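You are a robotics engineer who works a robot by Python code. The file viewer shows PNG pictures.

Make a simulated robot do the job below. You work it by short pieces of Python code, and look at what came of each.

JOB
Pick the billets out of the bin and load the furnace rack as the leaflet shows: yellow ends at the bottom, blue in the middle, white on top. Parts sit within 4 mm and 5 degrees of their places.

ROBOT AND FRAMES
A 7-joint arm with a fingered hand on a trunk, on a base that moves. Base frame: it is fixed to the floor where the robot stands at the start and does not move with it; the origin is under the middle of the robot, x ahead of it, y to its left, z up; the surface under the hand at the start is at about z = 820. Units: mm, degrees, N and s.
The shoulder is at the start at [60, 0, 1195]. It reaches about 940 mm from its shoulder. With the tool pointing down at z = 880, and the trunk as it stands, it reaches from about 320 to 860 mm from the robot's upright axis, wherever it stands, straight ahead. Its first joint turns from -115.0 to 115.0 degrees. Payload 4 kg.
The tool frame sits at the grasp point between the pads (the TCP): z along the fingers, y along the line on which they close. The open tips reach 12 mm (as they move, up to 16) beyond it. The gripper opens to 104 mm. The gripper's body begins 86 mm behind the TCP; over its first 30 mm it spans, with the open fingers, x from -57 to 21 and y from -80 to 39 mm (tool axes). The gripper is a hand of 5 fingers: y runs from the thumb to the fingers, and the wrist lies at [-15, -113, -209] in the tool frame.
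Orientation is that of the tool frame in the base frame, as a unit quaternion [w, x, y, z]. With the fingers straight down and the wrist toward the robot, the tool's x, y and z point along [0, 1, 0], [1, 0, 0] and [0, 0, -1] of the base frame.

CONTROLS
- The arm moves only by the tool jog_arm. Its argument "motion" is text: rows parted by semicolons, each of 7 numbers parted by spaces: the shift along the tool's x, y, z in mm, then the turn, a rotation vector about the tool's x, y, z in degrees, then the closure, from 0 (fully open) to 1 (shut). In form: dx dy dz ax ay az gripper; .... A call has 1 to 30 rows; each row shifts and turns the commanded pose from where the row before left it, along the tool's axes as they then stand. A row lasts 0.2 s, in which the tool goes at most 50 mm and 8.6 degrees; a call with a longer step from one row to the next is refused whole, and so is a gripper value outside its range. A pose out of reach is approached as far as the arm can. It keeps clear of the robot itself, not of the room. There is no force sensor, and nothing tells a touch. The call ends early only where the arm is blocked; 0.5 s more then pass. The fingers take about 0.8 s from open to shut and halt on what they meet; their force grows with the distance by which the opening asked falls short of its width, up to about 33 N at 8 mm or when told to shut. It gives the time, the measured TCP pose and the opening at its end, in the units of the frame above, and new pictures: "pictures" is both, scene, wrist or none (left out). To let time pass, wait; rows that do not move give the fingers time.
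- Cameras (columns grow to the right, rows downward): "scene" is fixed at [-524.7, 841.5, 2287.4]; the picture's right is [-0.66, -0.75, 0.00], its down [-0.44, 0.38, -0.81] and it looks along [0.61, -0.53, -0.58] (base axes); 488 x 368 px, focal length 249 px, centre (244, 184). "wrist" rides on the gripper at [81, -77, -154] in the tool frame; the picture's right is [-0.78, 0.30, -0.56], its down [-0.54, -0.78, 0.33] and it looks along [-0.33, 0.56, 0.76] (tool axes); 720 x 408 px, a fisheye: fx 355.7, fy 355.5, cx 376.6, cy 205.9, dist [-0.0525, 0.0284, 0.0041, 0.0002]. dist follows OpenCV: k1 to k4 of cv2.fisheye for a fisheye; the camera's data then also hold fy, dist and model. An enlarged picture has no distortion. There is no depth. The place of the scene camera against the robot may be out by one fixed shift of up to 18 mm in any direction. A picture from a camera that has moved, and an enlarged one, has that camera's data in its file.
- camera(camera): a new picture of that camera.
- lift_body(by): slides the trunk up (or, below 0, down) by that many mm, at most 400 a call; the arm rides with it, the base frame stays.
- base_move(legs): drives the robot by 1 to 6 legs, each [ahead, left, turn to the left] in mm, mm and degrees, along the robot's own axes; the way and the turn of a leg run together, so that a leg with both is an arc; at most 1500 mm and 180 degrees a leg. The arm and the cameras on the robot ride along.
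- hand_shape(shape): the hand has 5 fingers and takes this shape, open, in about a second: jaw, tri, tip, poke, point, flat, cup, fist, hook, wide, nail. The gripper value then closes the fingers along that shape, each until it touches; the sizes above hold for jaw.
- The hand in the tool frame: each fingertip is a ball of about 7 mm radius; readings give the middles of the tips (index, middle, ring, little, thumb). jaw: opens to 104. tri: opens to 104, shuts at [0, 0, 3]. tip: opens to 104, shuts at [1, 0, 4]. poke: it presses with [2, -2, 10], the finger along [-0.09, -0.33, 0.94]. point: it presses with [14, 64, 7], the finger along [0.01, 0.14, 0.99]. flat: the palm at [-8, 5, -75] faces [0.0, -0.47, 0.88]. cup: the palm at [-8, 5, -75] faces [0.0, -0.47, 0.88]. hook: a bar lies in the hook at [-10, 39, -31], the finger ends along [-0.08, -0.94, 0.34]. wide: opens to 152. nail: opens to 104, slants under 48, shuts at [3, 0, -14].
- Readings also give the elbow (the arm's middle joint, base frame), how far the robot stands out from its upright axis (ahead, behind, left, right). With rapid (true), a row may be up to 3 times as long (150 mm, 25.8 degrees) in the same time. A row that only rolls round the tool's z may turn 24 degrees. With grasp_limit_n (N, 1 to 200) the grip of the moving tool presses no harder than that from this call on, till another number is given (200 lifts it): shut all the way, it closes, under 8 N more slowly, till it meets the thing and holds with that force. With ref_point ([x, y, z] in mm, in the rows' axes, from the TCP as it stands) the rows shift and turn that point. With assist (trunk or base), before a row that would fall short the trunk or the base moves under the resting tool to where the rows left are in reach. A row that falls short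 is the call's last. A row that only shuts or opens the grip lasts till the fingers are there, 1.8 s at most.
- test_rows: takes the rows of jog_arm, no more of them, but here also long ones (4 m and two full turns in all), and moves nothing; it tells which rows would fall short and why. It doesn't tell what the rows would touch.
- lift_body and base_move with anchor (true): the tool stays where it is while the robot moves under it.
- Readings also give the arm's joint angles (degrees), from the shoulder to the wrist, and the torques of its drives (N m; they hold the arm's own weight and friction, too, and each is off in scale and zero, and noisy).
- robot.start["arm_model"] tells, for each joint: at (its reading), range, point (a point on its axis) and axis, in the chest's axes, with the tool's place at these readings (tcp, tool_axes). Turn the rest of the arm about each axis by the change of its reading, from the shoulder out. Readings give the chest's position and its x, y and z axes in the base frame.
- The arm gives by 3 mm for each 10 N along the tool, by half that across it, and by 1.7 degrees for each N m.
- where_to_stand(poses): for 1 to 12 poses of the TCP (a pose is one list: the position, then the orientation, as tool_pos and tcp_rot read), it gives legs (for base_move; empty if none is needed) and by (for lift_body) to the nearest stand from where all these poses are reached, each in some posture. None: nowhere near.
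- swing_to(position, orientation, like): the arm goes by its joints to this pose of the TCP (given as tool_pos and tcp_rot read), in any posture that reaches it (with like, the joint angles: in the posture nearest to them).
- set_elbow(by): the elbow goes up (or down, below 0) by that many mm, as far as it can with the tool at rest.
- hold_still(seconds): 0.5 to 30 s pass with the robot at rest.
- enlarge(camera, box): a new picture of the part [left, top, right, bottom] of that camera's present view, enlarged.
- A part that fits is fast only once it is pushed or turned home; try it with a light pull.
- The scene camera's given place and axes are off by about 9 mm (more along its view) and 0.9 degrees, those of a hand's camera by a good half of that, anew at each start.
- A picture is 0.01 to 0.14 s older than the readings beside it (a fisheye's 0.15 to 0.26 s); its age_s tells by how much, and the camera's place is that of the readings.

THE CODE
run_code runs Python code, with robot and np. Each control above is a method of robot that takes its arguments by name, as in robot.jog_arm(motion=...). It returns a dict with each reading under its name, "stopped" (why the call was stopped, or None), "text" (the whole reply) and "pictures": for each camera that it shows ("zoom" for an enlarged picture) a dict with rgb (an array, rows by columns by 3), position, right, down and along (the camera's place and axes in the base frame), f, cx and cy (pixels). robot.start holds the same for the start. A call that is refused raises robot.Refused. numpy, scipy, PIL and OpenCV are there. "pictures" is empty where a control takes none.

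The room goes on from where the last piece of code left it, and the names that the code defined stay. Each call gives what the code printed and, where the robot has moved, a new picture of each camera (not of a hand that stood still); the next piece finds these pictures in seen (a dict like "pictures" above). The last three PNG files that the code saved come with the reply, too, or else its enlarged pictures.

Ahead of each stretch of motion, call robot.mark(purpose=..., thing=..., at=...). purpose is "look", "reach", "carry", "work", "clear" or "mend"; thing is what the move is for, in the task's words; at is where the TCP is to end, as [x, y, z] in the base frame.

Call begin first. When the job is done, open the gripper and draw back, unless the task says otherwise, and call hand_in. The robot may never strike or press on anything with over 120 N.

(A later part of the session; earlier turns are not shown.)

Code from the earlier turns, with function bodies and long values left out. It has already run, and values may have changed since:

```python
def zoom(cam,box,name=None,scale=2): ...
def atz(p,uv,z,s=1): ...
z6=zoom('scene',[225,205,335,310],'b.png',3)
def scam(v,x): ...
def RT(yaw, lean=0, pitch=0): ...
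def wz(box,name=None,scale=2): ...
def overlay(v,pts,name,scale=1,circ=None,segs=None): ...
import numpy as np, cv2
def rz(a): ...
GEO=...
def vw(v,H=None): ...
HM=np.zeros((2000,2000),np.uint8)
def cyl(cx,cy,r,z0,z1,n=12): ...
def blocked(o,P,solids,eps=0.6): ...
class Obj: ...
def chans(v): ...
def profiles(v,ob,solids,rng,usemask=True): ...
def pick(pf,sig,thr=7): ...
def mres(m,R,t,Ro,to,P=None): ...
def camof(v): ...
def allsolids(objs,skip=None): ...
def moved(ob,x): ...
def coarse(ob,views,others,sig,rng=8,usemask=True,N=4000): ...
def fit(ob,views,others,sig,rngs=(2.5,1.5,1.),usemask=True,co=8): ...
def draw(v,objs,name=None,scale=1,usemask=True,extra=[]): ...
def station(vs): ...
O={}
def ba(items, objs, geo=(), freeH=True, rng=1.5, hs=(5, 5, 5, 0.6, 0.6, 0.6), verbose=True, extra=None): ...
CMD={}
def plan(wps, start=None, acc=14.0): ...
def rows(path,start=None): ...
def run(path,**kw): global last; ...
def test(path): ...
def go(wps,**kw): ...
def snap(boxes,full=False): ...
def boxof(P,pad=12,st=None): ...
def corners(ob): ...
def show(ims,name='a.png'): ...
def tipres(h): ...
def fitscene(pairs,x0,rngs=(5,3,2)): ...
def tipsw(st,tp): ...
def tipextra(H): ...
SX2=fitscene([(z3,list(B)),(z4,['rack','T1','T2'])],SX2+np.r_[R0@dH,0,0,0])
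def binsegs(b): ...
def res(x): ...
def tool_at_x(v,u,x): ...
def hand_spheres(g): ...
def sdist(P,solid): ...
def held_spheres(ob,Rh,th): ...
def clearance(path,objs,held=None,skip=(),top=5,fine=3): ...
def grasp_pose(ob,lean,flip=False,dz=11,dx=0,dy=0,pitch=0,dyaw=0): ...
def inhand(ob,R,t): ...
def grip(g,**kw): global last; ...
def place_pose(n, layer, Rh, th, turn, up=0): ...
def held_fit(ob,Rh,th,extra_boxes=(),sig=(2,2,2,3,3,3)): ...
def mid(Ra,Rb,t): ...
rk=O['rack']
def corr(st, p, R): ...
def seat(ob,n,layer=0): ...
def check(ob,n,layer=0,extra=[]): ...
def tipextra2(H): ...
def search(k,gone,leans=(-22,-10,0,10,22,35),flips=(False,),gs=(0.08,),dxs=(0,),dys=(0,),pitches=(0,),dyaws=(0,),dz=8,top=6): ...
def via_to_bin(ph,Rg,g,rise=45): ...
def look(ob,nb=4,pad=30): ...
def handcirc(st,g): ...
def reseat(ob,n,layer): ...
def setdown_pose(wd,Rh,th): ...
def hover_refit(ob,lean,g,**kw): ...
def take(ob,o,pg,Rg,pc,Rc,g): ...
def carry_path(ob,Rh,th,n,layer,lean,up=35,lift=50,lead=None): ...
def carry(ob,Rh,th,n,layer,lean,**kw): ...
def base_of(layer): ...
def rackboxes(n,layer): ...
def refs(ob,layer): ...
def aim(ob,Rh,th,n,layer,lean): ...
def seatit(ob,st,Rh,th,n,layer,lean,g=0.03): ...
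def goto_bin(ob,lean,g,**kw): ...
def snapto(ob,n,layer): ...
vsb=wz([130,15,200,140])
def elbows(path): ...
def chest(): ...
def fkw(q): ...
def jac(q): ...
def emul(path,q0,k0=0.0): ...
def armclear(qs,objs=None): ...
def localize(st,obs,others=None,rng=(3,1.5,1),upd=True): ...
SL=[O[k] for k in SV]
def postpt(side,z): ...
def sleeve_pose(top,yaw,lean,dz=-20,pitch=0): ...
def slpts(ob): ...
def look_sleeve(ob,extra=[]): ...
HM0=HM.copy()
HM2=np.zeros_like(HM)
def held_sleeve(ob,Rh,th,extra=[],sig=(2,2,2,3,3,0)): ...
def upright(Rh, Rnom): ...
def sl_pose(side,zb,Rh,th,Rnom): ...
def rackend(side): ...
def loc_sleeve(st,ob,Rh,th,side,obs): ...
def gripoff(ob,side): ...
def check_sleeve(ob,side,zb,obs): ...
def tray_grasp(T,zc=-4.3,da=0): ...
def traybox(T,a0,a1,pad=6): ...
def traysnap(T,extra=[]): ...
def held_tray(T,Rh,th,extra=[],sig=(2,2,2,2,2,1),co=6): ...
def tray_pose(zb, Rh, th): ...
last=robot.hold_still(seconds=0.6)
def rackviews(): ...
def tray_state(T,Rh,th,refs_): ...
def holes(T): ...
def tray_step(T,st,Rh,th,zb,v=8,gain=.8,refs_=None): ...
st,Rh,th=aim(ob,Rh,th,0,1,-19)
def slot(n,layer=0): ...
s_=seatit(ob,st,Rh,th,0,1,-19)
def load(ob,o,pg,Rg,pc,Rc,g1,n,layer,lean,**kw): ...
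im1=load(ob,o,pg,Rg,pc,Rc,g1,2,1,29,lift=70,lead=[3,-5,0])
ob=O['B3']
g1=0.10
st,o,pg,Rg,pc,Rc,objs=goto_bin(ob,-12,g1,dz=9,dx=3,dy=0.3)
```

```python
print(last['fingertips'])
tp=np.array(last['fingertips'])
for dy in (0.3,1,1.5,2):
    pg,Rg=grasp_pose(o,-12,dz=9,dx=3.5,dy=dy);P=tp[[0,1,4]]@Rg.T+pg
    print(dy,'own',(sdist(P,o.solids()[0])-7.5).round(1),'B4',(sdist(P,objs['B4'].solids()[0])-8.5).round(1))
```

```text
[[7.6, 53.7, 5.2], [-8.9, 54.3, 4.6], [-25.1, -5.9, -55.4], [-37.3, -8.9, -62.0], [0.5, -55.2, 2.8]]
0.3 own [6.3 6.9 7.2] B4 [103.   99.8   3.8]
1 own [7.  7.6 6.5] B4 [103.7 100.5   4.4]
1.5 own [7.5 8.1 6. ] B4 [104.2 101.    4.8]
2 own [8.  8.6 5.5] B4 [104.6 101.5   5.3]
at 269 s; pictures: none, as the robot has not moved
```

```python
pg,Rg=grasp_pose(o,-12,dz=9,dx=3,dy=0.6);pc,Rc=corr(st,pg,Rg)
im1=load(ob,o,pg,Rg,pc,Rc,g1,3,1,33,lift=80,lead=[18,0,0])
search('B4',[],leans=(-18,-14,-10),gs=(0.05,),dxs=(0,),dyaws=(0,),top=8)
ob=O['B4'];g1=0.05
pg,Rg=grasp_pose(ob,-13,dz=8)
path=plan(via_to_bin(pg+[0,0,65],Rg,g1));qs=emul(path+[dict(p=pg,R=Rg)],last['joint angles']);print(qs[::4].round(0),qs[-1].round(0),armclear(qs));print(test(path+[dict(p=pg,R=Rg,g=g1)]))
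```

```text
t 271.2 rows 7 pos [645.0, 711.8, 855.8] err [-0.8  1.6 -0. ] [0.1 0.  0.7] w 96.9 q [-44.6, 64.6, -25.4, 90.1, -82.9, -49.7, 68.2]
grip t 273.3 w 80.2 None [[7.9, 42.7, 3.8], [-7.8, 42.8, 3.4], [-24.0, -6.2, -61.7], [-36.4, -7.5, -67.9], [-0.4, -46.7, 3.8]] [644.8, 712.0, 855.7]
held {'n': 38, 'tot': 40, 'inl': 37, 'med': 0.11, 'dt': array([0. , 0.7, 0. ]), 'dr': array([-0.2,  0.5,  0.1])}
 in hand [-4.59  0.12 11.19] turn [ 0.32  0.4  -0.02]
path [(23.2, 'bin', 'held', 0), (24.8, 'T1', 'held', 20), (28.6, 'rack', 'thumb', 12), (28.9, 'B2', 'held', 17), (32.3, 'rack', 'held', 12)]
seat [(8.1, 'T1', 'index', 1), (14.9, 'B2', 'index', 1), (51.7, 'Y2', 'index', 1), (66.3, 'B1', 'cam', 2), (71.6, 'Y4', 'index', 1)]
every row is in reach
t 279.8 rows 26 pos [568.3, -50.0, 991.8] err [ 4.6 -2.4 -2.8] [0.2 0.1 0.4] w 80.3 q [16.1, 54.1, -55.2, 111.2, -58.8, -56.3, 16.7]
held {'n': 48, 'tot': 54, 'inl': 48, 'med': 0.06, 'dt': array([ 0.1,  0.1, -2.2]), 'dr': array([ 5.5,  0.5, -0.6])}
 in hand [-3.37  0.23 13.  ] turn [0.09 5.53 0.69]
loc [-0.29 -1.44 -0.75  0.15  0.08  0.15] 484 0.1 {'Y4': -0.2, 'Y2': -0.1, 'Y5': -0.3, 'B1': -0.3, 'B2': 0.1}
seat B3 across/along/up [ 4.1 -4.7 29. ] roll 6.0 yaw 0.1 pitch 0.1
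lean 38.9
t 281.3 rows 6 pos [563.2, -42.4, 964.0] err [ 4.3  0.3 -0.5] [ 0.2 -0.1  0.1] w 80.4 q [14.5, 59.1, -53.1, 115.4, -43.9, -58.5, 4.0]
grip t 283.2 w 102.2 None [[8.8, 54.1, 5.2], [-8.8, 58.3, 4.1], [-25.4, -7.0, -54.9], [-36.0, -8.0, -61.7], [-0.1, -58.5, 1.9]] [563.0, -43.0, 963.9]
loc [-0.42 -0.58 -0.49  0.06  0.02  0.05] 302 0.1 {'Y3': 0.0, 'Y4': -0.1, 'Y2': -0.4, 'Y5': -0.2, 'B1': 0.7, 'B2': -0.2}
{'n': 53, 'tot': 59, 'inl': 53, 'med': 0.03, 'dt': array([-1.1, -0.2, -0.1]), 'dr': array([0.1, 0.2, 0. ])}
seat B3 across/along/up [-1.1 -0.1 -0.1] roll 0.2 yaw 0.0 pitch -0.2
seat B3 across/along/up [-1.1 -0.1 -0.1] roll 0.2 yaw 0.0 pitch -0.2
B4
   (7.6, ('bin', 'index'), 4.2, 'thumb', {'ln': -18, 'fl': False, 'g': 0.05, 'dx': 0, 'dy': 0, 'pi': 0, 'dw': 0})
   (7.5, ('bin', 'index'), 4.3, 'thumb', {'ln': -14, 'fl': False, 'g': 0.05, 'dx': 0, 'dy': 0, 'pi': 0, 'dw': 0})
   (7.3, ('bin', 'index'), 4.4, 'thumb', {'ln': -10, 'fl': False, 'g': 0.05, 'dx': 0, 'dy': 0, 'pi': 0, 'dw': 0})
[[  14.   57.  -54.  116.  -45.  -58.    4.]
 [   8.   47.  -59.  116.  -61.  -52.   14.]
 [ -14.   32.  -65.  119.  -94.  -47.   33.]
 [ -37.   27.  -65.  120. -113.  -52.   51.]
 [ -42.   39.  -49.  109. -112.  -64.   56.]
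 [ -38.   60.  -34.   86. -109.  -75.   55.]] [ -35.   70.  -30.   81. -106.  -72.   52.] [(112, 'rack', 0), (129, 'bin', 22), (141, 'B1', 0)]
every row is in reach
fingertips at the last pose, as now bent (base frame): [[618.0, 660.0, 852.0], [634.0, 669.0, 849.0], [678.0, 612.0, 903.0], [690.0, 614.0, 907.0], [654.0, 554.0, 853.0]]
at 283 s; pictures: scene, wrist, a.png
```

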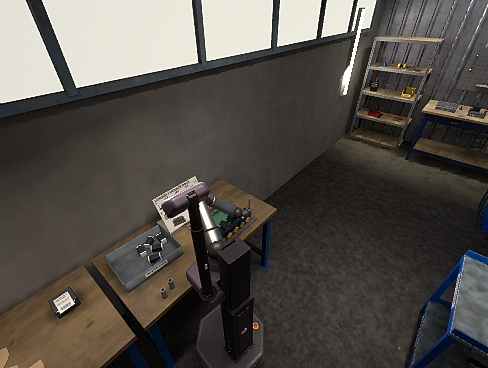

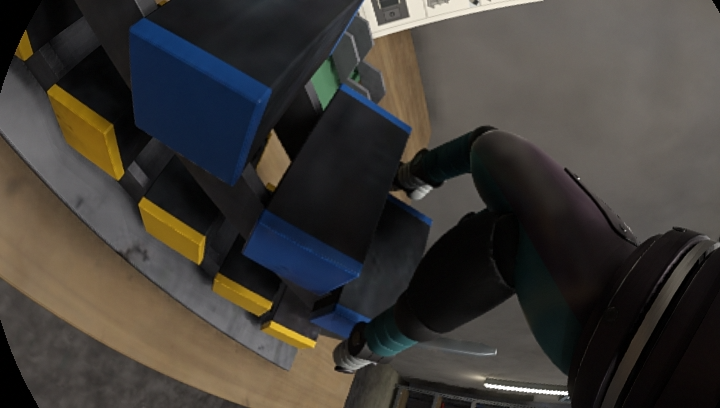

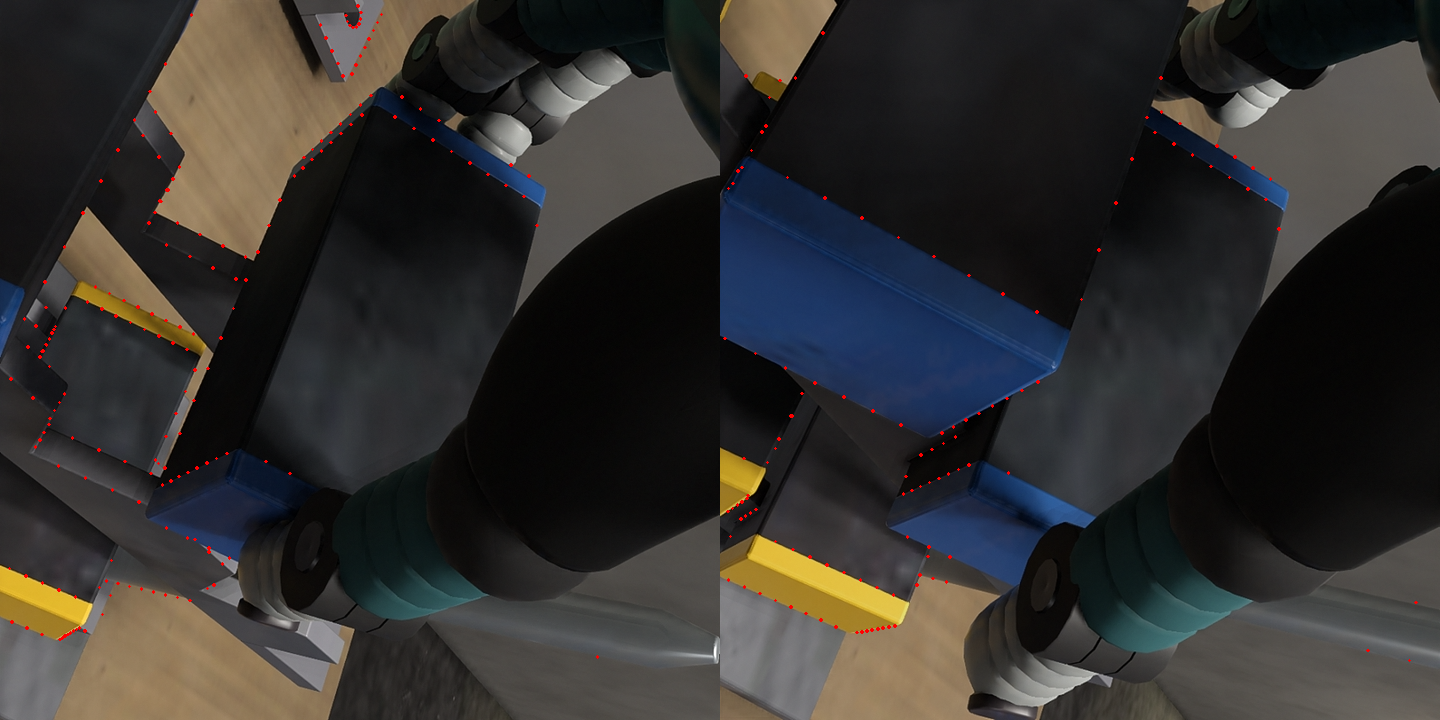

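```python
g1=0.06
st,o,pg,Rg,pc,Rc,objs=goto_bin(ob,-17,g1,dz=8,dx=-1)
print(last['elbow'])
show([draw(st.views[0],objs.values()),overlay(vw(st.views[0]),None,None,1,segs=binsegs(O['bin']))]);
```

```text
path [(10.9, 'bin', 'index', 18), (38.1, 'B3', 'thumb', 0), (44.4, 'B4', 'middle', 18), (48.0, 'rack', 'thumb', 9), (49.8, 'B2', 'index', 0)]
every row is in reach
t 288.6 rows 22 pos [640.6, 611.0, 918.0] err [-1.5  1.3 -1.3] [0.3 0.3 0.3] w 96.1 q [-36.4, 63.7, -32.9, 80.7, -110.9, -80.1, 59.3]
B4 {'n': 33, 'tot': 50, 'inl': 33, 'med': 0.05, 'dt': array([-0.9,  1.5, -0.6]), 'dr': array([-0., -0.,  0.])}
   W5 [-1.1  1.6 -0.6] 0.0 44;
 clear [(4.0, 'B4', 'thumb', 1), (7.9, 'bin', 'index', 1), (9.9, 'W5', 'thumb', 1), (18.8, 'table', 'middle', 1), (90.2, 'W3', 'palm', 1)]
[488.3, 560.5, 1351.7]
at 289 s; pictures: scene, wrist, a.png
```

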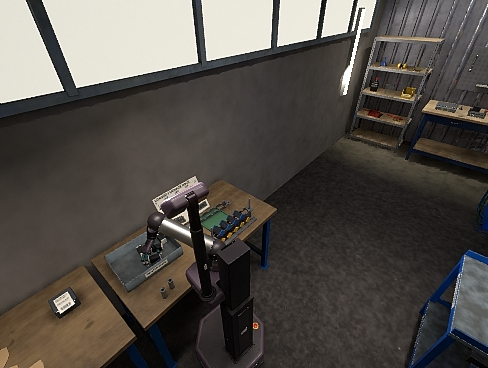

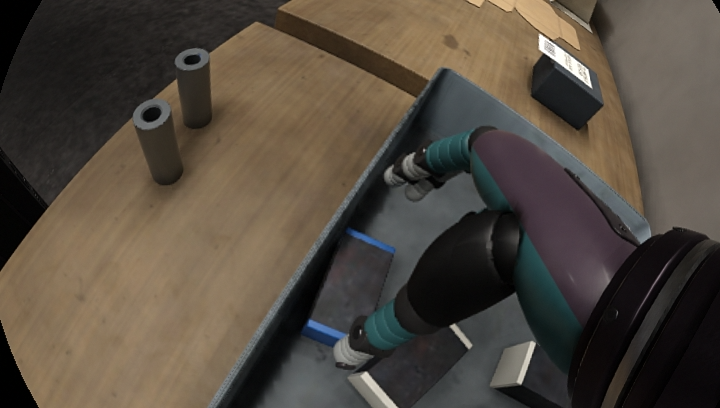

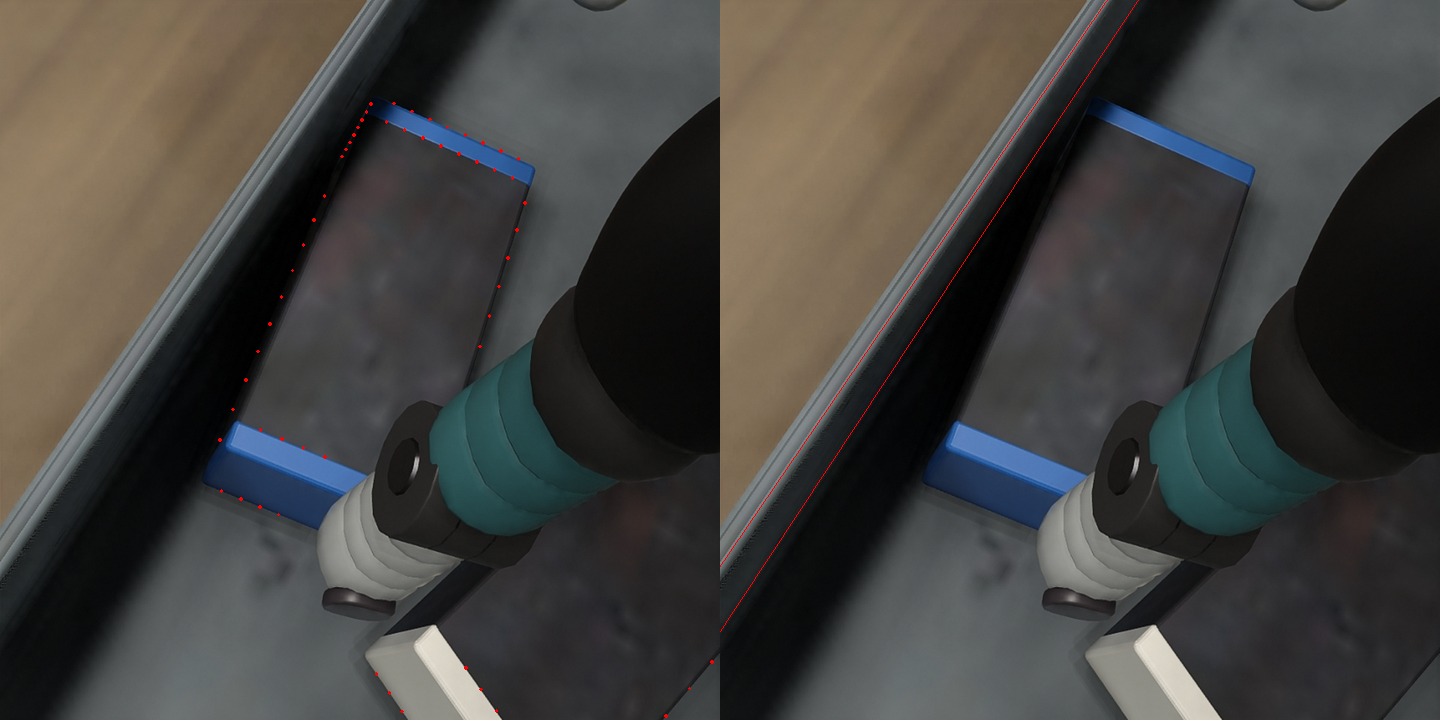

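```python
v=wz([120,40,225,195]);v['st']=st;st.views.append(v);localize(st,[O[k] for k in('W5','B4','W1')],rng=(4,2,1))
for k in('Sb','Sc'): print(k,fit(O[k],[v,vsb],SL,[3,3,0,0,0,0],co=5),O[k].t)
im1=load(ob,o,pg,Rg,pc,Rc,g1,4,1,28,lift=85,lead=[8,0,0])
```

```text
loc [ 0.99 -1.56  0.68 -0.02 -0.01 -0.  ] 82 0.09 {}
Sb {'n': 190, 'tot': 204, 'inl': 181, 'med': 0.17, 'dt': array([0.6, 0.6, 0. ]), 'dr': array([0., 0., 0.])} [445.74 601.09 896.46]
Sc {'n': 173, 'tot': 188, 'inl': 150, 'med': 0.13, 'dt': array([0.9, 1. , 0. ]), 'dr': array([0., 0., 0.])} [417.93 664.49 896.46]
t 290.5 rows 7 pos [641.8, 610.6, 855.9] err [-0.5  0.   1.3] [0.1 0.4 0.7] w 96.1 q [-35.0, 71.4, -30.5, 77.3, -108.0, -76.2, 56.4]
grip t 292.6 w 78.9 None [[9.8, 42.2, 3.7], [-8.4, 42.2, 4.1], [-24.1, -5.4, -62.4], [-36.3, -6.0, -69.2], [0.7, -44.4, 4.1]] [641.0, 611.4, 854.5]
held {'n': 20, 'tot': 37, 'inl': 20, 'med': 0.01, 'dt': array([-0.2,  0. , -0. ]), 'dr': array([-0.2, -0.1,  0.2])}
 in hand [-1.19  0.09 11.  ] turn [ 0.21 -0.01 -0.12]
path [(19.1, 'bin', 'held', 0), (24.8, 'T1', 'held', 21), (26.3, 'B3', 'held', 18), (27.2, 'rack', 'held', 21), (31.9, 'B2', 'held', 16)]
seat [(8.2, 'T1', 'index', 1), (20.9, 'B3', 'index', 1), (37.3, 'rack', 'little', 0), (51.1, 'Sd', 'middle', 1), (53.9, 'Y5', 'index', 1)]
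every row is in reach
t 299.3 rows 27 pos [579.7, -123.3, 994.6] err [ 5.7 -0.6 -2.3] [ 0.5 -0.1  0.4] w 78.6 q [27.1, 59.2, -54.1, 93.2, -71.1, -59.0, 33.2]
held {'n': 40, 'tot': 41, 'inl': 36, 'med': 0.1, 'dt': array([-1.3,  1.3, -2. ]), 'dr': array([ 3. ,  0.1, -1.6])}
 in hand [ 1.04 -1.01 12.07] turn [0.45 2.97 1.57]
loc [-0.58 -2.87 -0.65  0.14  0.2   0.07] 357 0.1 {'Y2': 0.4, 'Y5': 0.3, 'B2': -0.1, 'B3': 0.4}
seat B4 across/along/up [ 3.3 -2.3 29.3] roll 3.7 yaw -1.1 pitch 0.2
lean 31.0
t 301.3 rows 5 pos [574.5, -119.3, 965.9] err [ 4.2  0.9 -1.4] [0.4 0.  0.1] w 78.6 q [26.9, 61.8, -51.9, 96.1, -63.2, -57.8, 23.2]
grip t 303.0 w 96.3 None [[9.6, 57.7, 3.0], [-7.7, 58.6, 3.7], [-25.8, -6.6, -56.3], [-35.9, -7.6, -61.7], [-0.1, -58.0, 1.6]] [575.1, -119.5, 964.6]
loc [-0.14 -0.86  0.06  0.12 -0.    0.03] 264 0.09 {'Y4': 0.0, 'Y2': 0.1, 'Y5': 0.0, 'B2': -0.2, 'B3': -0.1}
{'n': 66, 'tot': 73, 'inl': 66, 'med': 0.05, 'dt': array([ 0.2, -0.2, -0.4]), 'dr': array([ 0.2, -0.1, -0.1])}
seat B4 across/along/up [ 0.1 -0.2 -0.4] roll 0.2 yaw -0.1 pitch 0.2
seat B4 across/along/up [ 0.1 -0.2 -0.4] roll 0.2 yaw -0.1 pitch 0.2
at 303 s; pictures: scene, wrist, a.png
```

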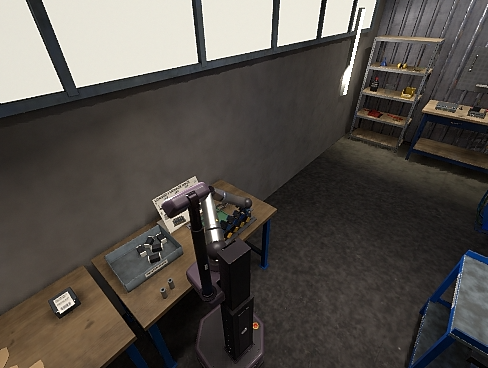

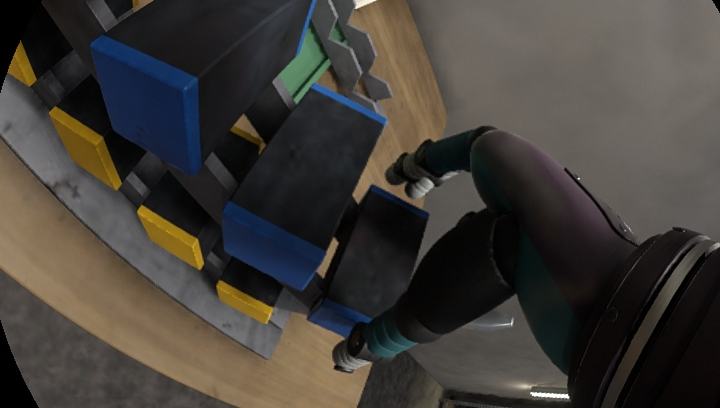

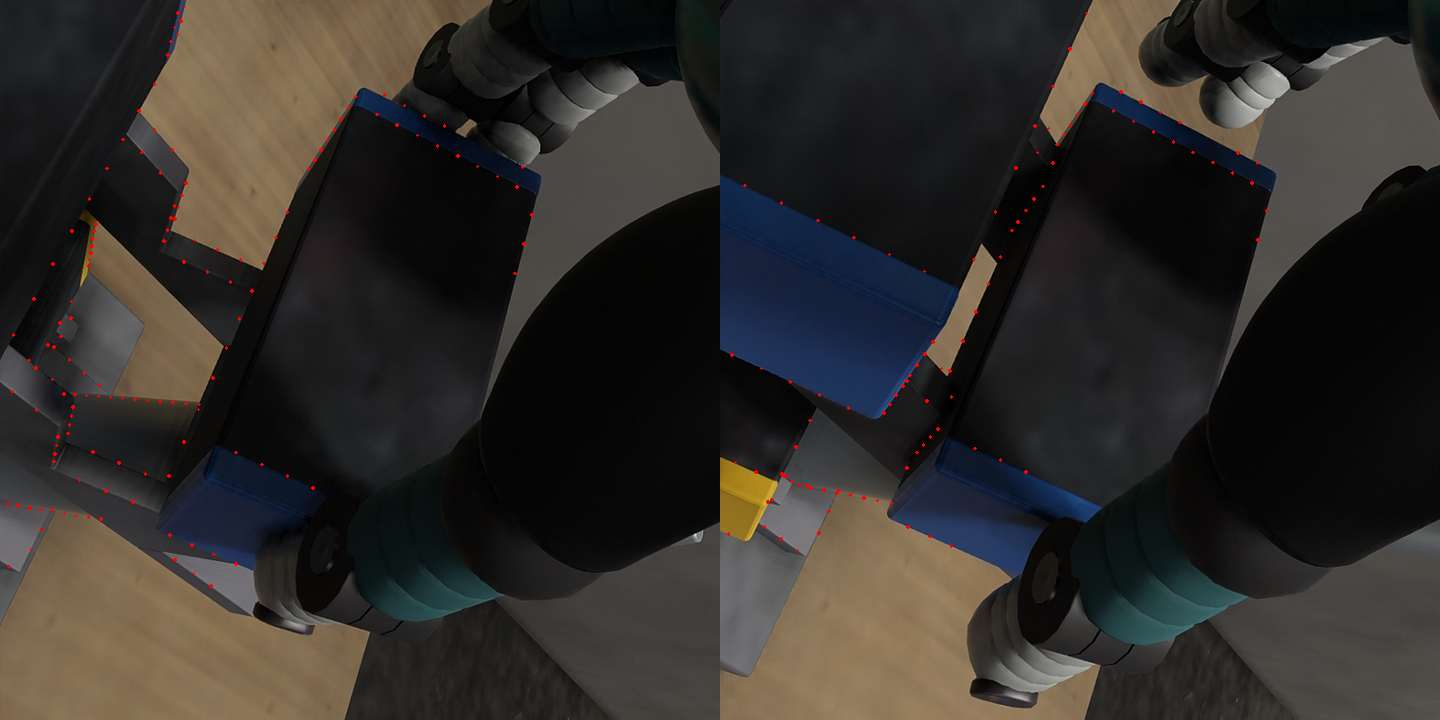

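```python
LS2=-20
O['plat']=Obj('bin',np.eye(3),[215,400,900],name='plat');O['plat'].dim=(150,190,160)
ob=O['Sb'];g1=0.48
pg,Rg=sleeve_pose(ob.t,75,LS2,dz=-22);p0=CMD['p'].copy()
path=plan([dict(p=p0+[0,0,48],v=25,b=20),dict(p=[610,-50,1080],R=mid(CMD['R'],Rg,.1),b=70),dict(p=[600,330,1085],R=mid(CMD['R'],Rg,.7),g=g1,b=110),dict(p=pg+[25,-25,130],R=Rg,b=50),dict(p=pg+[0,0,62],v=32)])
c=clearance(path[2:],O);print(c);full=path+plan([dict(p=pg)],path[-1]);print(clearance(full[-5:],O));tx=test(full);print(tx)
qs=emul(full,last['joint angles']);print(qs[::4].round(0),qs[-1].round(0));print(armclear(qs))
```

```text
[(26.9, 'B4', 'index', 0), (29.0, 'Sb', 'middle', 22), (31.8, 'Sc', 'middle', 22), (46.5, 'plat', 'cam', 22), (46.7, 'rack', 'little', 0)]
[(7.2, 'plat', 'cam', 4), (11.0, 'Sb', 'thumb', 2), (17.1, 'Sc', 'index', 4), (42.4, 'table', 'middle', 4), (77.1, 'bin', 'little', 4)]
every row is in reach
fingertips at the last pose, as now bent (base frame): [[452.0, 658.0, 880.0], [468.0, 655.0, 873.0], [487.0, 583.0, 923.0], [498.0, 579.0, 925.0], [432.0, 545.0, 877.0]]
[[  26.   60.  -53.   97.  -64.  -58.   24.]
 [  21.   53.  -57.   98.  -75.  -58.   32.]
 [   2.   40.  -64.  106.  -98.  -62.   45.]
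 [ -20.   33.  -66.  112. -114.  -69.   57.]
 [ -38.   29.  -61.  121. -116.  -70.   63.]
 [ -51.   32.  -47.  129. -103.  -65.   62.]
 [ -52.   44.  -35.  131.  -84.  -62.   50.]
 [ -49.   56.  -30.  127.  -74.  -64.   41.]] [-49.  56. -30. 127. -74. -64.  41.]
[(88, 'plat', 28), (131, 'Sb', 28), (153, 'Sc', 28)]
at 303 s; pictures: scene, wrist
```

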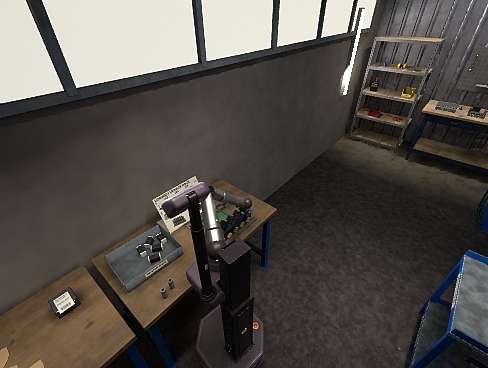

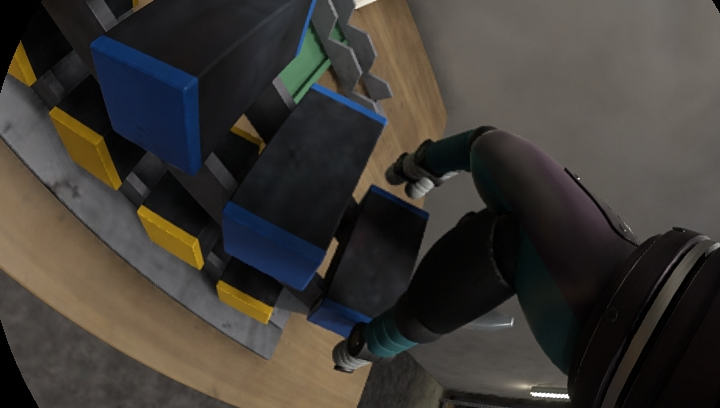

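```python
zp=zoom('scene',[160,255,250,325],'a.png',2);zpc=scam(zp,SX2);z6c=scam(z6,SX2)
for z in (950,1000,1040): print(z,atz(z6c,(480,520),z,3),atz(z6c,(485,600),z-50,3),atz(z6c,(690,322),z,3),atz(z6c,(790,870),z-60,3))
```

```text
950 [202.18  97.2  950.  ] [183.14 109.6  900.  ] [ 225.69 -120.49  950.  ] [-61.64 100.48 890.  ]
1000 [ 174.75  124.75 1000.  ] [157.38 135.71 950.  ] [ 197.38  -84.82 1000.  ] [-78.48 126.74 940.  ]
1040 [ 152.8   146.79 1040.  ] [136.77 156.6  990.  ] [ 174.73  -56.29 1040.  ] [-91.95 147.74 980.  ]
at 303 s; pictures: a.png
```

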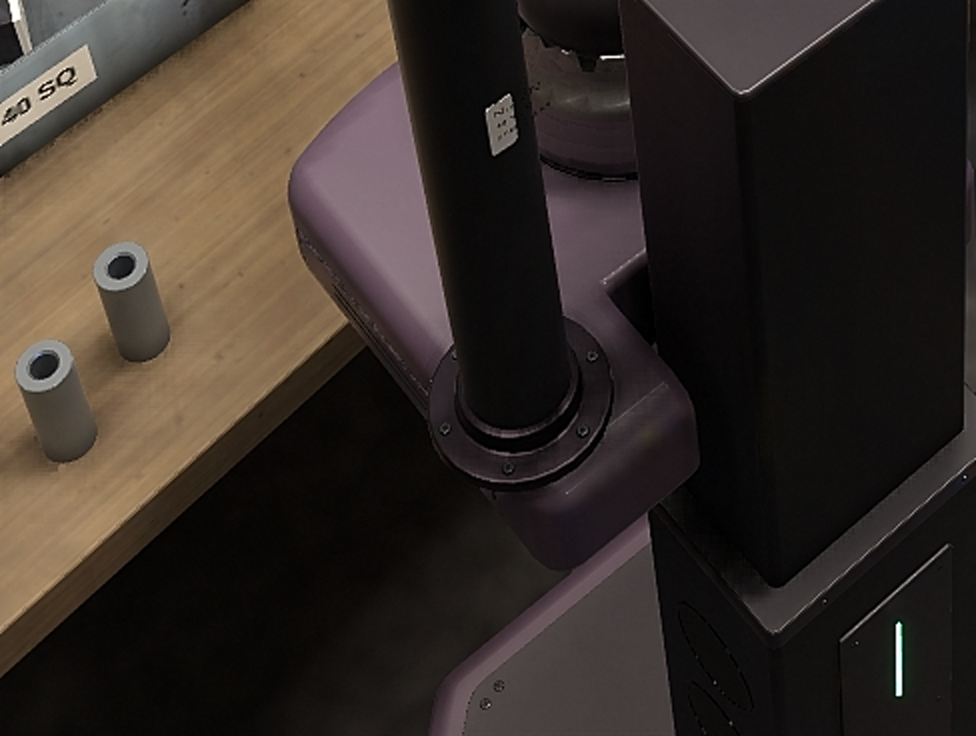

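```python
O['plat'].t=np.array([195.,372,930]);O['plat'].dim=(147,152,120)
print(clearance(full[-5:],O,top=3))
robot.mark(purpose='reach',thing='upper sleeve for the left post',at=pg.round().tolist())
run(path)
def pick_sleeve(ob,yaw):
    st=snap([boxof(slpts(ob),15)]);o=ob.copy()
    r_=fit(o,st.views[:1],[],[3,3,0.7,0,0,0],co=6);print(r_);show([draw(st.views[0],[o])],'b.png');assert r_['inl']>25 and np.abs(r_['dt']).max()<5
    pg,Rg=sleeve_pose(o.t,yaw,LS2,dz=-22);pc,Rc=corr(st,pg,Rg)
    run(plan([dict(p=pc+[0,0,35],R=Rc,v=25,b=10),dict(p=pc,v=12)]))
    grip(1,grasp_limit_n=18)
    Rh,th=inhand(o,Rg,pg)
    st,Rh,th,im=held_sleeve(ob,Rh,th);show([im]);return Rh,th
Rh,th=pick_sleeve(ob,75)
Rn=RT(45,LS2);ph,Rp=sl_pose(1,GEO['post']+12,Rh,th,Rn);pe,_=sl_pose(1,83.2,Rh,th,Rn);p0=CMD['p'].copy()
path=plan([dict(p=p0+[4,-3,70],v=22,b=30),dict(p=[560,450,ph[2]-35],R=mid(CMD['R'],Rp,.3),v=42,b=80),dict(p=[555,270,ph[2]+22],R=mid(CMD['R'],Rp,.88),b=30),dict(p=ph+[0,0,4],R=Rp,v=25)])
full=path+plan([dict(p=pe)],path[-1])
c=clearance(path[2:],O,held=(ob,Rh,th,.72));print(c);tx=test(full);print(tx)
print(clearance([dict(p=pe,R=Rp,g=.7),dict(p=pe,R=Rp,g=.5)],O,skip=['Sb']))
qs=emul(full,last['joint angles']);print(qs[::4].round(0));print(armclear(qs))
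```

```text
[(11.0, 'Sb', 'thumb', 2), (17.1, 'Sc', 'index', 4), (31.4, 'plat', 'cam', 4)]
t 309.5 rows 25 pos [446.9, 599.9, 941.0] err [ 0.  -0.9  1.3] [0.  0.2 0.5] w 53.6 q [-51.8, 43.7, -35.4, 130.8, -84.8, -63.0, 50.3]
{'n': 81, 'tot': 83, 'inl': 73, 'med': 0.09, 'dt': array([-0.4,  1.9, -0.9]), 'dr': array([0., 0., 0.])}
t 311.4 rows 7 pos [448.1, 603.7, 877.8] err [1.7 0.5 2.5] [0.5 0.2 0.5] w 53.6 q [-48.5, 56.7, -29.5, 127.4, -73.7, -65.0, 40.5]
grip t 313.3 w 23.8 None [[9.7, 16.8, 3.8], [-8.8, 17.1, 2.8], [-25.6, -7.1, -59.8], [-36.6, -8.2, -65.8], [-0.7, -21.9, 3.5]] [448.0, 603.4, 877.3]
held {'n': 76, 'tot': 77, 'inl': 71, 'med': 0.08, 'dt': array([0.5, 0.2, 1.3]), 'dr': array([-0.6,  0.4,  0. ])}
 in hand [  7.55   0.39 -18.56] tilt [0.42 0.18]
[(24.0, 'rack', 'held', 15), (27.0, 'Sc', 'index', 0), (40.7, 'Sc', 'held', 0), (50.2, 'table', 'held', 0), (59.5, 'plat', 'cam', 0)]
every row is in reach
fingertips at the last pose, as now bent (base frame): [[536.0, 235.0, 979.0], [549.0, 222.0, 973.0], [557.0, 179.0, 1027.0], [565.0, 170.0, 1029.0], [515.0, 201.0, 976.0]]
[(8.1, 'rack', 'thumb', 0), (17.7, 'B5', 'thumb', 1), (23.7, 'T1', 'middle', 0), (51.1, 'Sa', 'middle', 0), (73.9, 'B1', 'little', 1)]
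[[ -49.   55.  -30.  128.  -75.  -64.   42.]
 [ -49.   40.  -40.  130.  -90.  -64.   53.]
 [ -37.   33.  -53.  121. -111.  -77.   64.]
 [ -17.   33.  -62.  111. -119.  -91.   65.]
 [  -1.   38.  -63.  107. -120.  -97.   59.]
 [   4.   46.  -57.  109. -114.  -93.   51.]]
[(104, 'rack', 23), (113, 'plat', 0), (140, 'Sb', 0)]
at 313 s; pictures: scene, wrist, b.png, a.png
```

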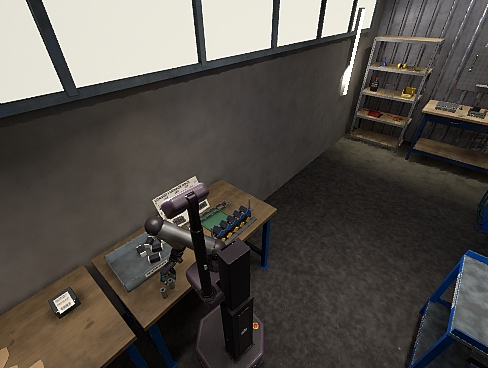

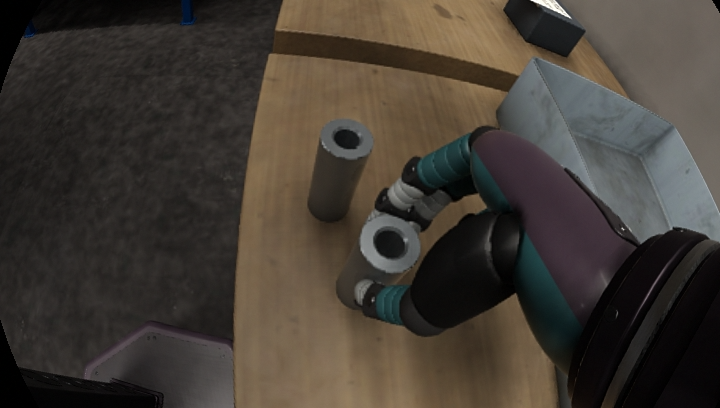

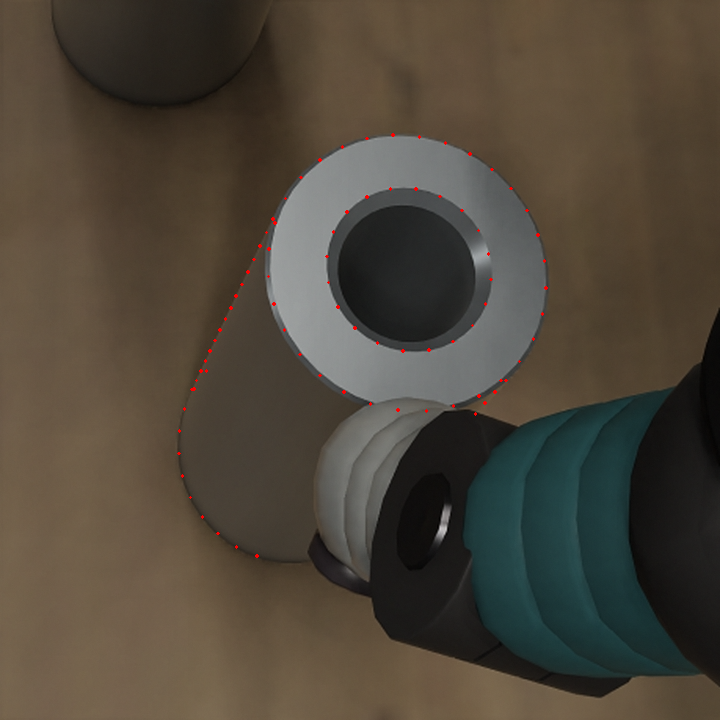

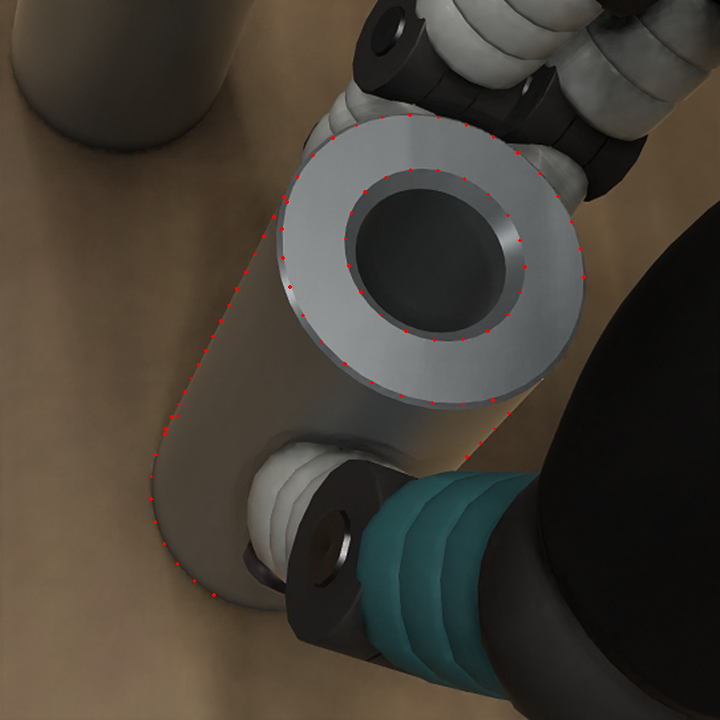

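```python
robot.mark(purpose='carry',thing='upper sleeve onto the left post',at=pe.round().tolist())
run(path)
def rackend(side,z0=-10,z1=142): return boxof(np.array([[x,side*y,z] for x in(-45,45) for y in(60,230) for z in(z0,z1)])@rk.R.T+rk.t,6)
LREF=[rk,O['T1'],O['T2'],O['B5'],O['B1'],O['Y1'],O['W5'],O['W3']]
BINBOX=lambda: boxof(np.vstack([corners(O[k]) for k in('W5','W3','W1')]),8)
st,Rh,th,im=held_sleeve(ob,Rh,th,[rackend(1,70),BINBOX()])
loc_sleeve(st,ob,Rh,th,1,LREF)
HM[:]=HM2;show([im,draw(st.views[1],O.values())]);HM[:]=HM0
```

```text
t 317.7 rows 18 pos [531.6, 214.1, 1103.3] err [ 2.8 -1.6 -1.3] [0.3 0.  0.2] w 21.6 q [0.4, 39.2, -63.1, 106.2, -119.2, -97.9, 57.5]
held {'n': 61, 'tot': 76, 'inl': 56, 'med': 0.1, 'dt': array([ 0.9, -2.2,  0.1]), 'dr': array([4. , 2.2, 0. ])}
 in hand [  5.59  -0.53 -19.42] tilt [ 2.19 -4.24]
loc [-0.41 -1.43  1.66  0.04 -0.16  0.  ] 391 0.1 {'B5': 0.3, 'B1': -0.7, 'Y1': -0.0}
sleeve bottom off axis [  0.7   0.6 208.9] top [  3.5  -5.1 285.8] tilt [ 2.  -4.3]
at 318 s; pictures: scene, wrist, a.png
```

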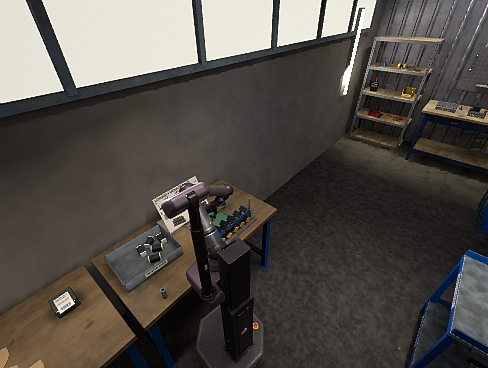

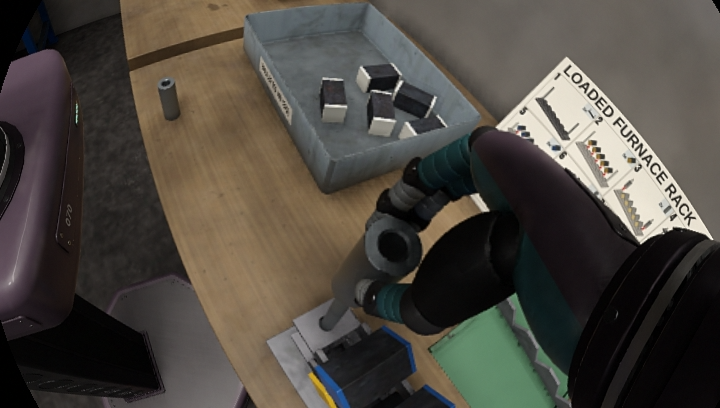

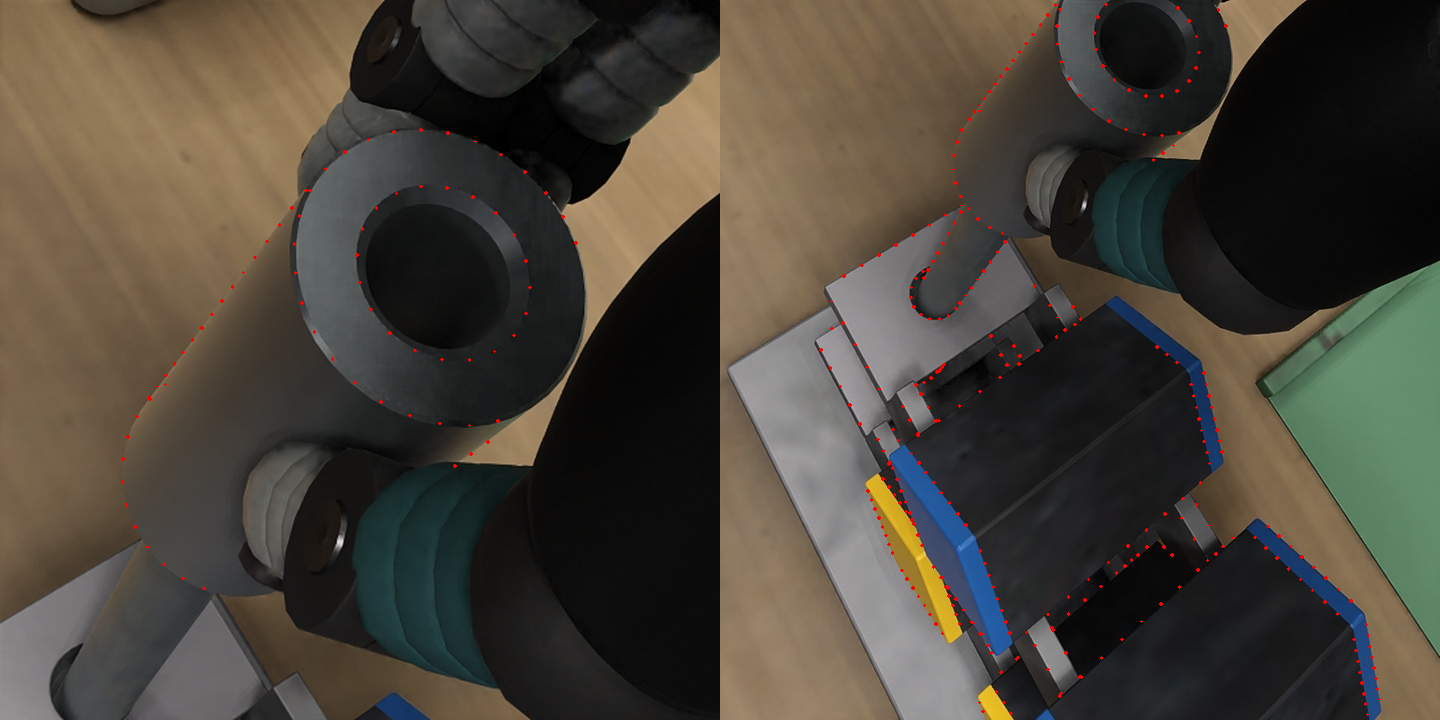

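```python
def sleeve_on(ob,st,Rh,th,side,Rn,REF,boxes):
    ph,Rp=sl_pose(side,GEO['post']+7,Rh,th,Rn);pc,Rc=corr(st,ph,Rp)
    run(plan([dict(p=pc,R=Rc,v=14,b=3),dict(p=pc+[0,0,-40],v=8)]))
    th0=th.copy();st,Rh,th,im=held_sleeve(ob,Rh,th,boxes());loc_sleeve(st,ob,Rh,th,side,REF);show([im])
    d,zb_=gripoff(ob,side);assert np.linalg.norm(d)<3.2 and np.linalg.norm(th-th0)<3.5
    p0=CMD['p'].copy()
    run(plan([dict(p=p0-d+[0,0,-12],v=8,b=5),dict(p=p0-d+[0,0,-(zb_-83.2-12)],v=14,b=6),dict(p=p0-d+[0,0,-(zb_-83.2-0.5)],v=6)]))
    st,Rh,th,im2=held_sleeve(ob,Rh,th,boxes());loc_sleeve(st,ob,Rh,th,side,REF);show([im,im2])
    return st,Rh,th
st,Rh,th=sleeve_on(ob,st,Rh,th,1,Rn,LREF,lambda:[rackend(1,70),BINBOX()])
```

```text
t 319.9 rows 8 pos [528.9, 218.8, 1055.4] err [ 2.7 -0.7  0.2] [0.2 0.1 0.4] w 21.7 q [-0.5, 41.7, -61.3, 111.9, -115.1, -89.4, 50.6]
held {'n': 65, 'tot': 75, 'inl': 60, 'med': 0.07, 'dt': array([ 1.4,  0.2, -0.2]), 'dr': array([-0.2,  1.8, -0. ])}
 in hand [  4.66   0.61 -19.51] tilt [2.06 0.32]
loc [-0.2  -1.33  0.73 -0.01 -0.14 -0.02] 378 0.1 {'B5': 0.0, 'B1': -0.1, 'Y1': 0.0}
sleeve bottom off axis [ -1.4   0.1 159.3] top [  1.2   0.6 236.5] tilt [1.9 0.3]
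t 322.0 rows 9 pos [528.1, 218.1, 980.5] err [ 2.4 -1.   0.9] [0.2 0.  0.4] w 22.2 q [4.7, 51.3, -53.7, 112.8, -107.6, -84.8, 42.6]
held {'n': 61, 'tot': 74, 'inl': 58, 'med': 0.12, 'dt': array([-0.6, -0.4,  0.2]), 'dr': array([ 0. , -0.4, -0. ])}
 in hand [  4.84  -0.07 -19.64] tilt [1.59 0.31]
loc [-0.67 -1.08  2.7   0.05 -0.05  0.02] 349 0.1 {'B5': -0.1, 'B1': 0.0, 'Y1': 0.0}
sleeve bottom off axis [-2.1 -0.2 86.8] top [  0.    0.2 163.9] tilt [1.5 0.3]
at 322 s; pictures: scene, wrist, a.png
```

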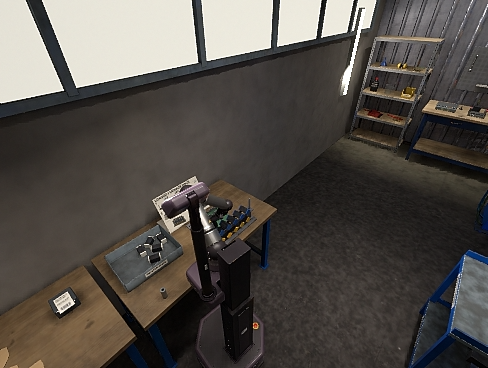

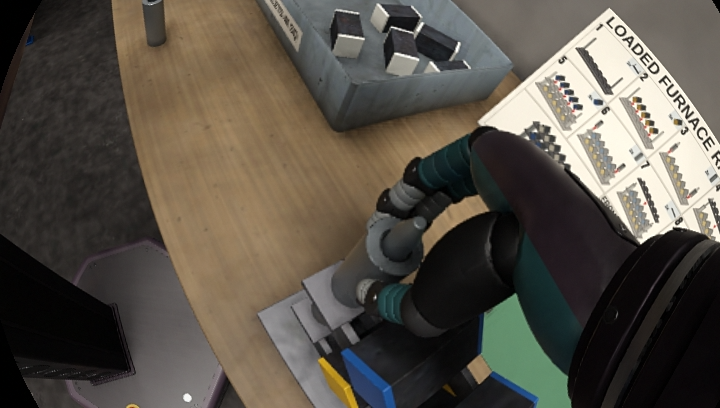

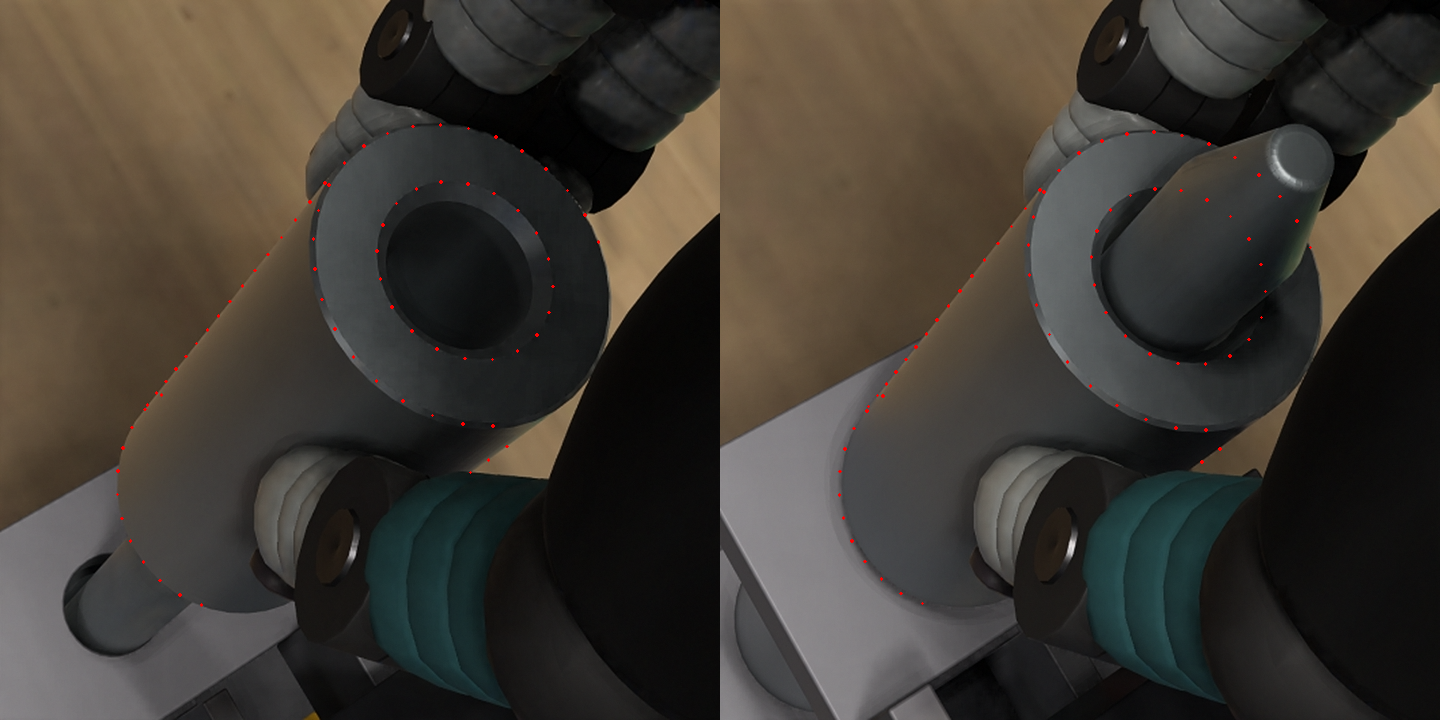

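```python
def sleeve_off(ob,side,REF,boxes,away):
    d,zb_=gripoff(ob,side)
    if zb_-83.2>0.6: run(plan([dict(p=CMD['p']+[0,0,-(zb_-83.2)],v=4)]))
    robot.mark(purpose='clear',thing='upper sleeve',at=(CMD['p']+away).round().tolist())
    grip(0.5)
    ob.R=np.eye(3);ob.t=postpt(side,83.2+GEO['sh'])
    st=snap([boxof(slpts(ob),12)]+boxes());HM[:]=HM2;localize(st,REF,rng=(4,2,1))
    o=ob.copy();print(fit(o,st.views[:1],[rk],(2,2,3,0,0,0),co=5),'top at',(o.t-postpt(side,0)).round(1));show([draw(st.views[0],[o],extra=[rk])]);HM[:]=HM0
sleeve_off(ob,1,LREF,lambda:[rackend(1,70),BINBOX()],np.array([10,-10,80]))
ob=O['Sc'];pg,Rg=sleeve_pose(ob.t,85,LS2,dz=-22);p0=CMD['p'].copy();back=-rz(45)@[0,1,0]
path=plan([dict(p=p0+back*8+[0,0,88],v=28,b=25),dict(p=[540,420,1085],R=mid(CMD['R'],Rg,.6),b=100),dict(p=pg+[25,-30,130],R=Rg,b=50),dict(p=pg+[0,0,62],v=32)])
c=clearance(path,O);print(c);full=path+plan([dict(p=pg)],path[-1]);print(clearance(full[-5:],O));tx=test(full);print(tx)
qs=emul(full,last['joint angles']);print(qs[::4].round(0),qs[-1].round(0));print(armclear(qs))
```

```text
t 322.5 rows 1 pos [528.7, 219.9, 979.6] err [3.  0.8 3.6] [ 0.1 -0.1  0.4] w 22.5 q [4.9, 51.5, -53.5, 112.6, -107.4, -84.9, 42.5]
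grip t 324.2 w 52.6 None [[8.5, 32.9, 4.0], [-8.2, 31.9, 4.3], [-24.8, -6.1, -56.8], [-37.0, -7.9, -61.7], [-0.1, -34.8, 3.0]] [529.2, 218.4, 975.4]
loc [-0.85 -1.59  0.48 -0.02 -0.15 -0.08] 353 0.1 {'B5': 0.0, 'B1': -0.1, 'Y1': 0.0}
{'n': 59, 'tot': 63, 'inl': 56, 'med': 0.09, 'dt': array([-1. ,  0. ,  0.2]), 'dr': array([0., 0., 0.])} top at [ -0.9   0.2 160.6]
[(7.1, 'Sb', 'ring', 0), (15.0, 'rack', 'index', 0), (25.4, 'B5', 'thumb', 0), (29.0, 'Sc', 'middle', 18), (33.0, 'T1', 'thumb', 0)]
[(9.9, 'Sc', 'thumb', 2), (42.3, 'plat', 'cam', 4), (42.4, 'table', 'middle', 4), (98.3, 'bin', 'little', 4), (207.1, 'W5', 'palm', 4)]
every row is in reach
fingertips at the last pose, as now bent (base frame): [[412.0, 698.0, 879.0], [429.0, 696.0, 873.0], [461.0, 654.0, 923.0], [474.0, 651.0, 925.0], [415.0, 629.0, 876.0]]
[[   4.   50.  -54.  113. -108.  -85.   43.]
 [  -3.   40.  -62.  112. -117.  -89.   52.]
 [ -28.   30.  -61.  119. -120.  -83.   60.]
 [ -52.   29.  -50.  126. -110.  -70.   64.]
 [ -61.   40.  -35.  126.  -91.  -61.   59.]
 [ -60.   50.  -30.  124.  -80.  -60.   50.]] [-59.  56. -27. 123. -75. -61.  46.]
[(107, 'plat', 22), (120, 'rack', 0), (131, 'Sc', 22)]
at 324 s; pictures: scene, wrist, a.png
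```

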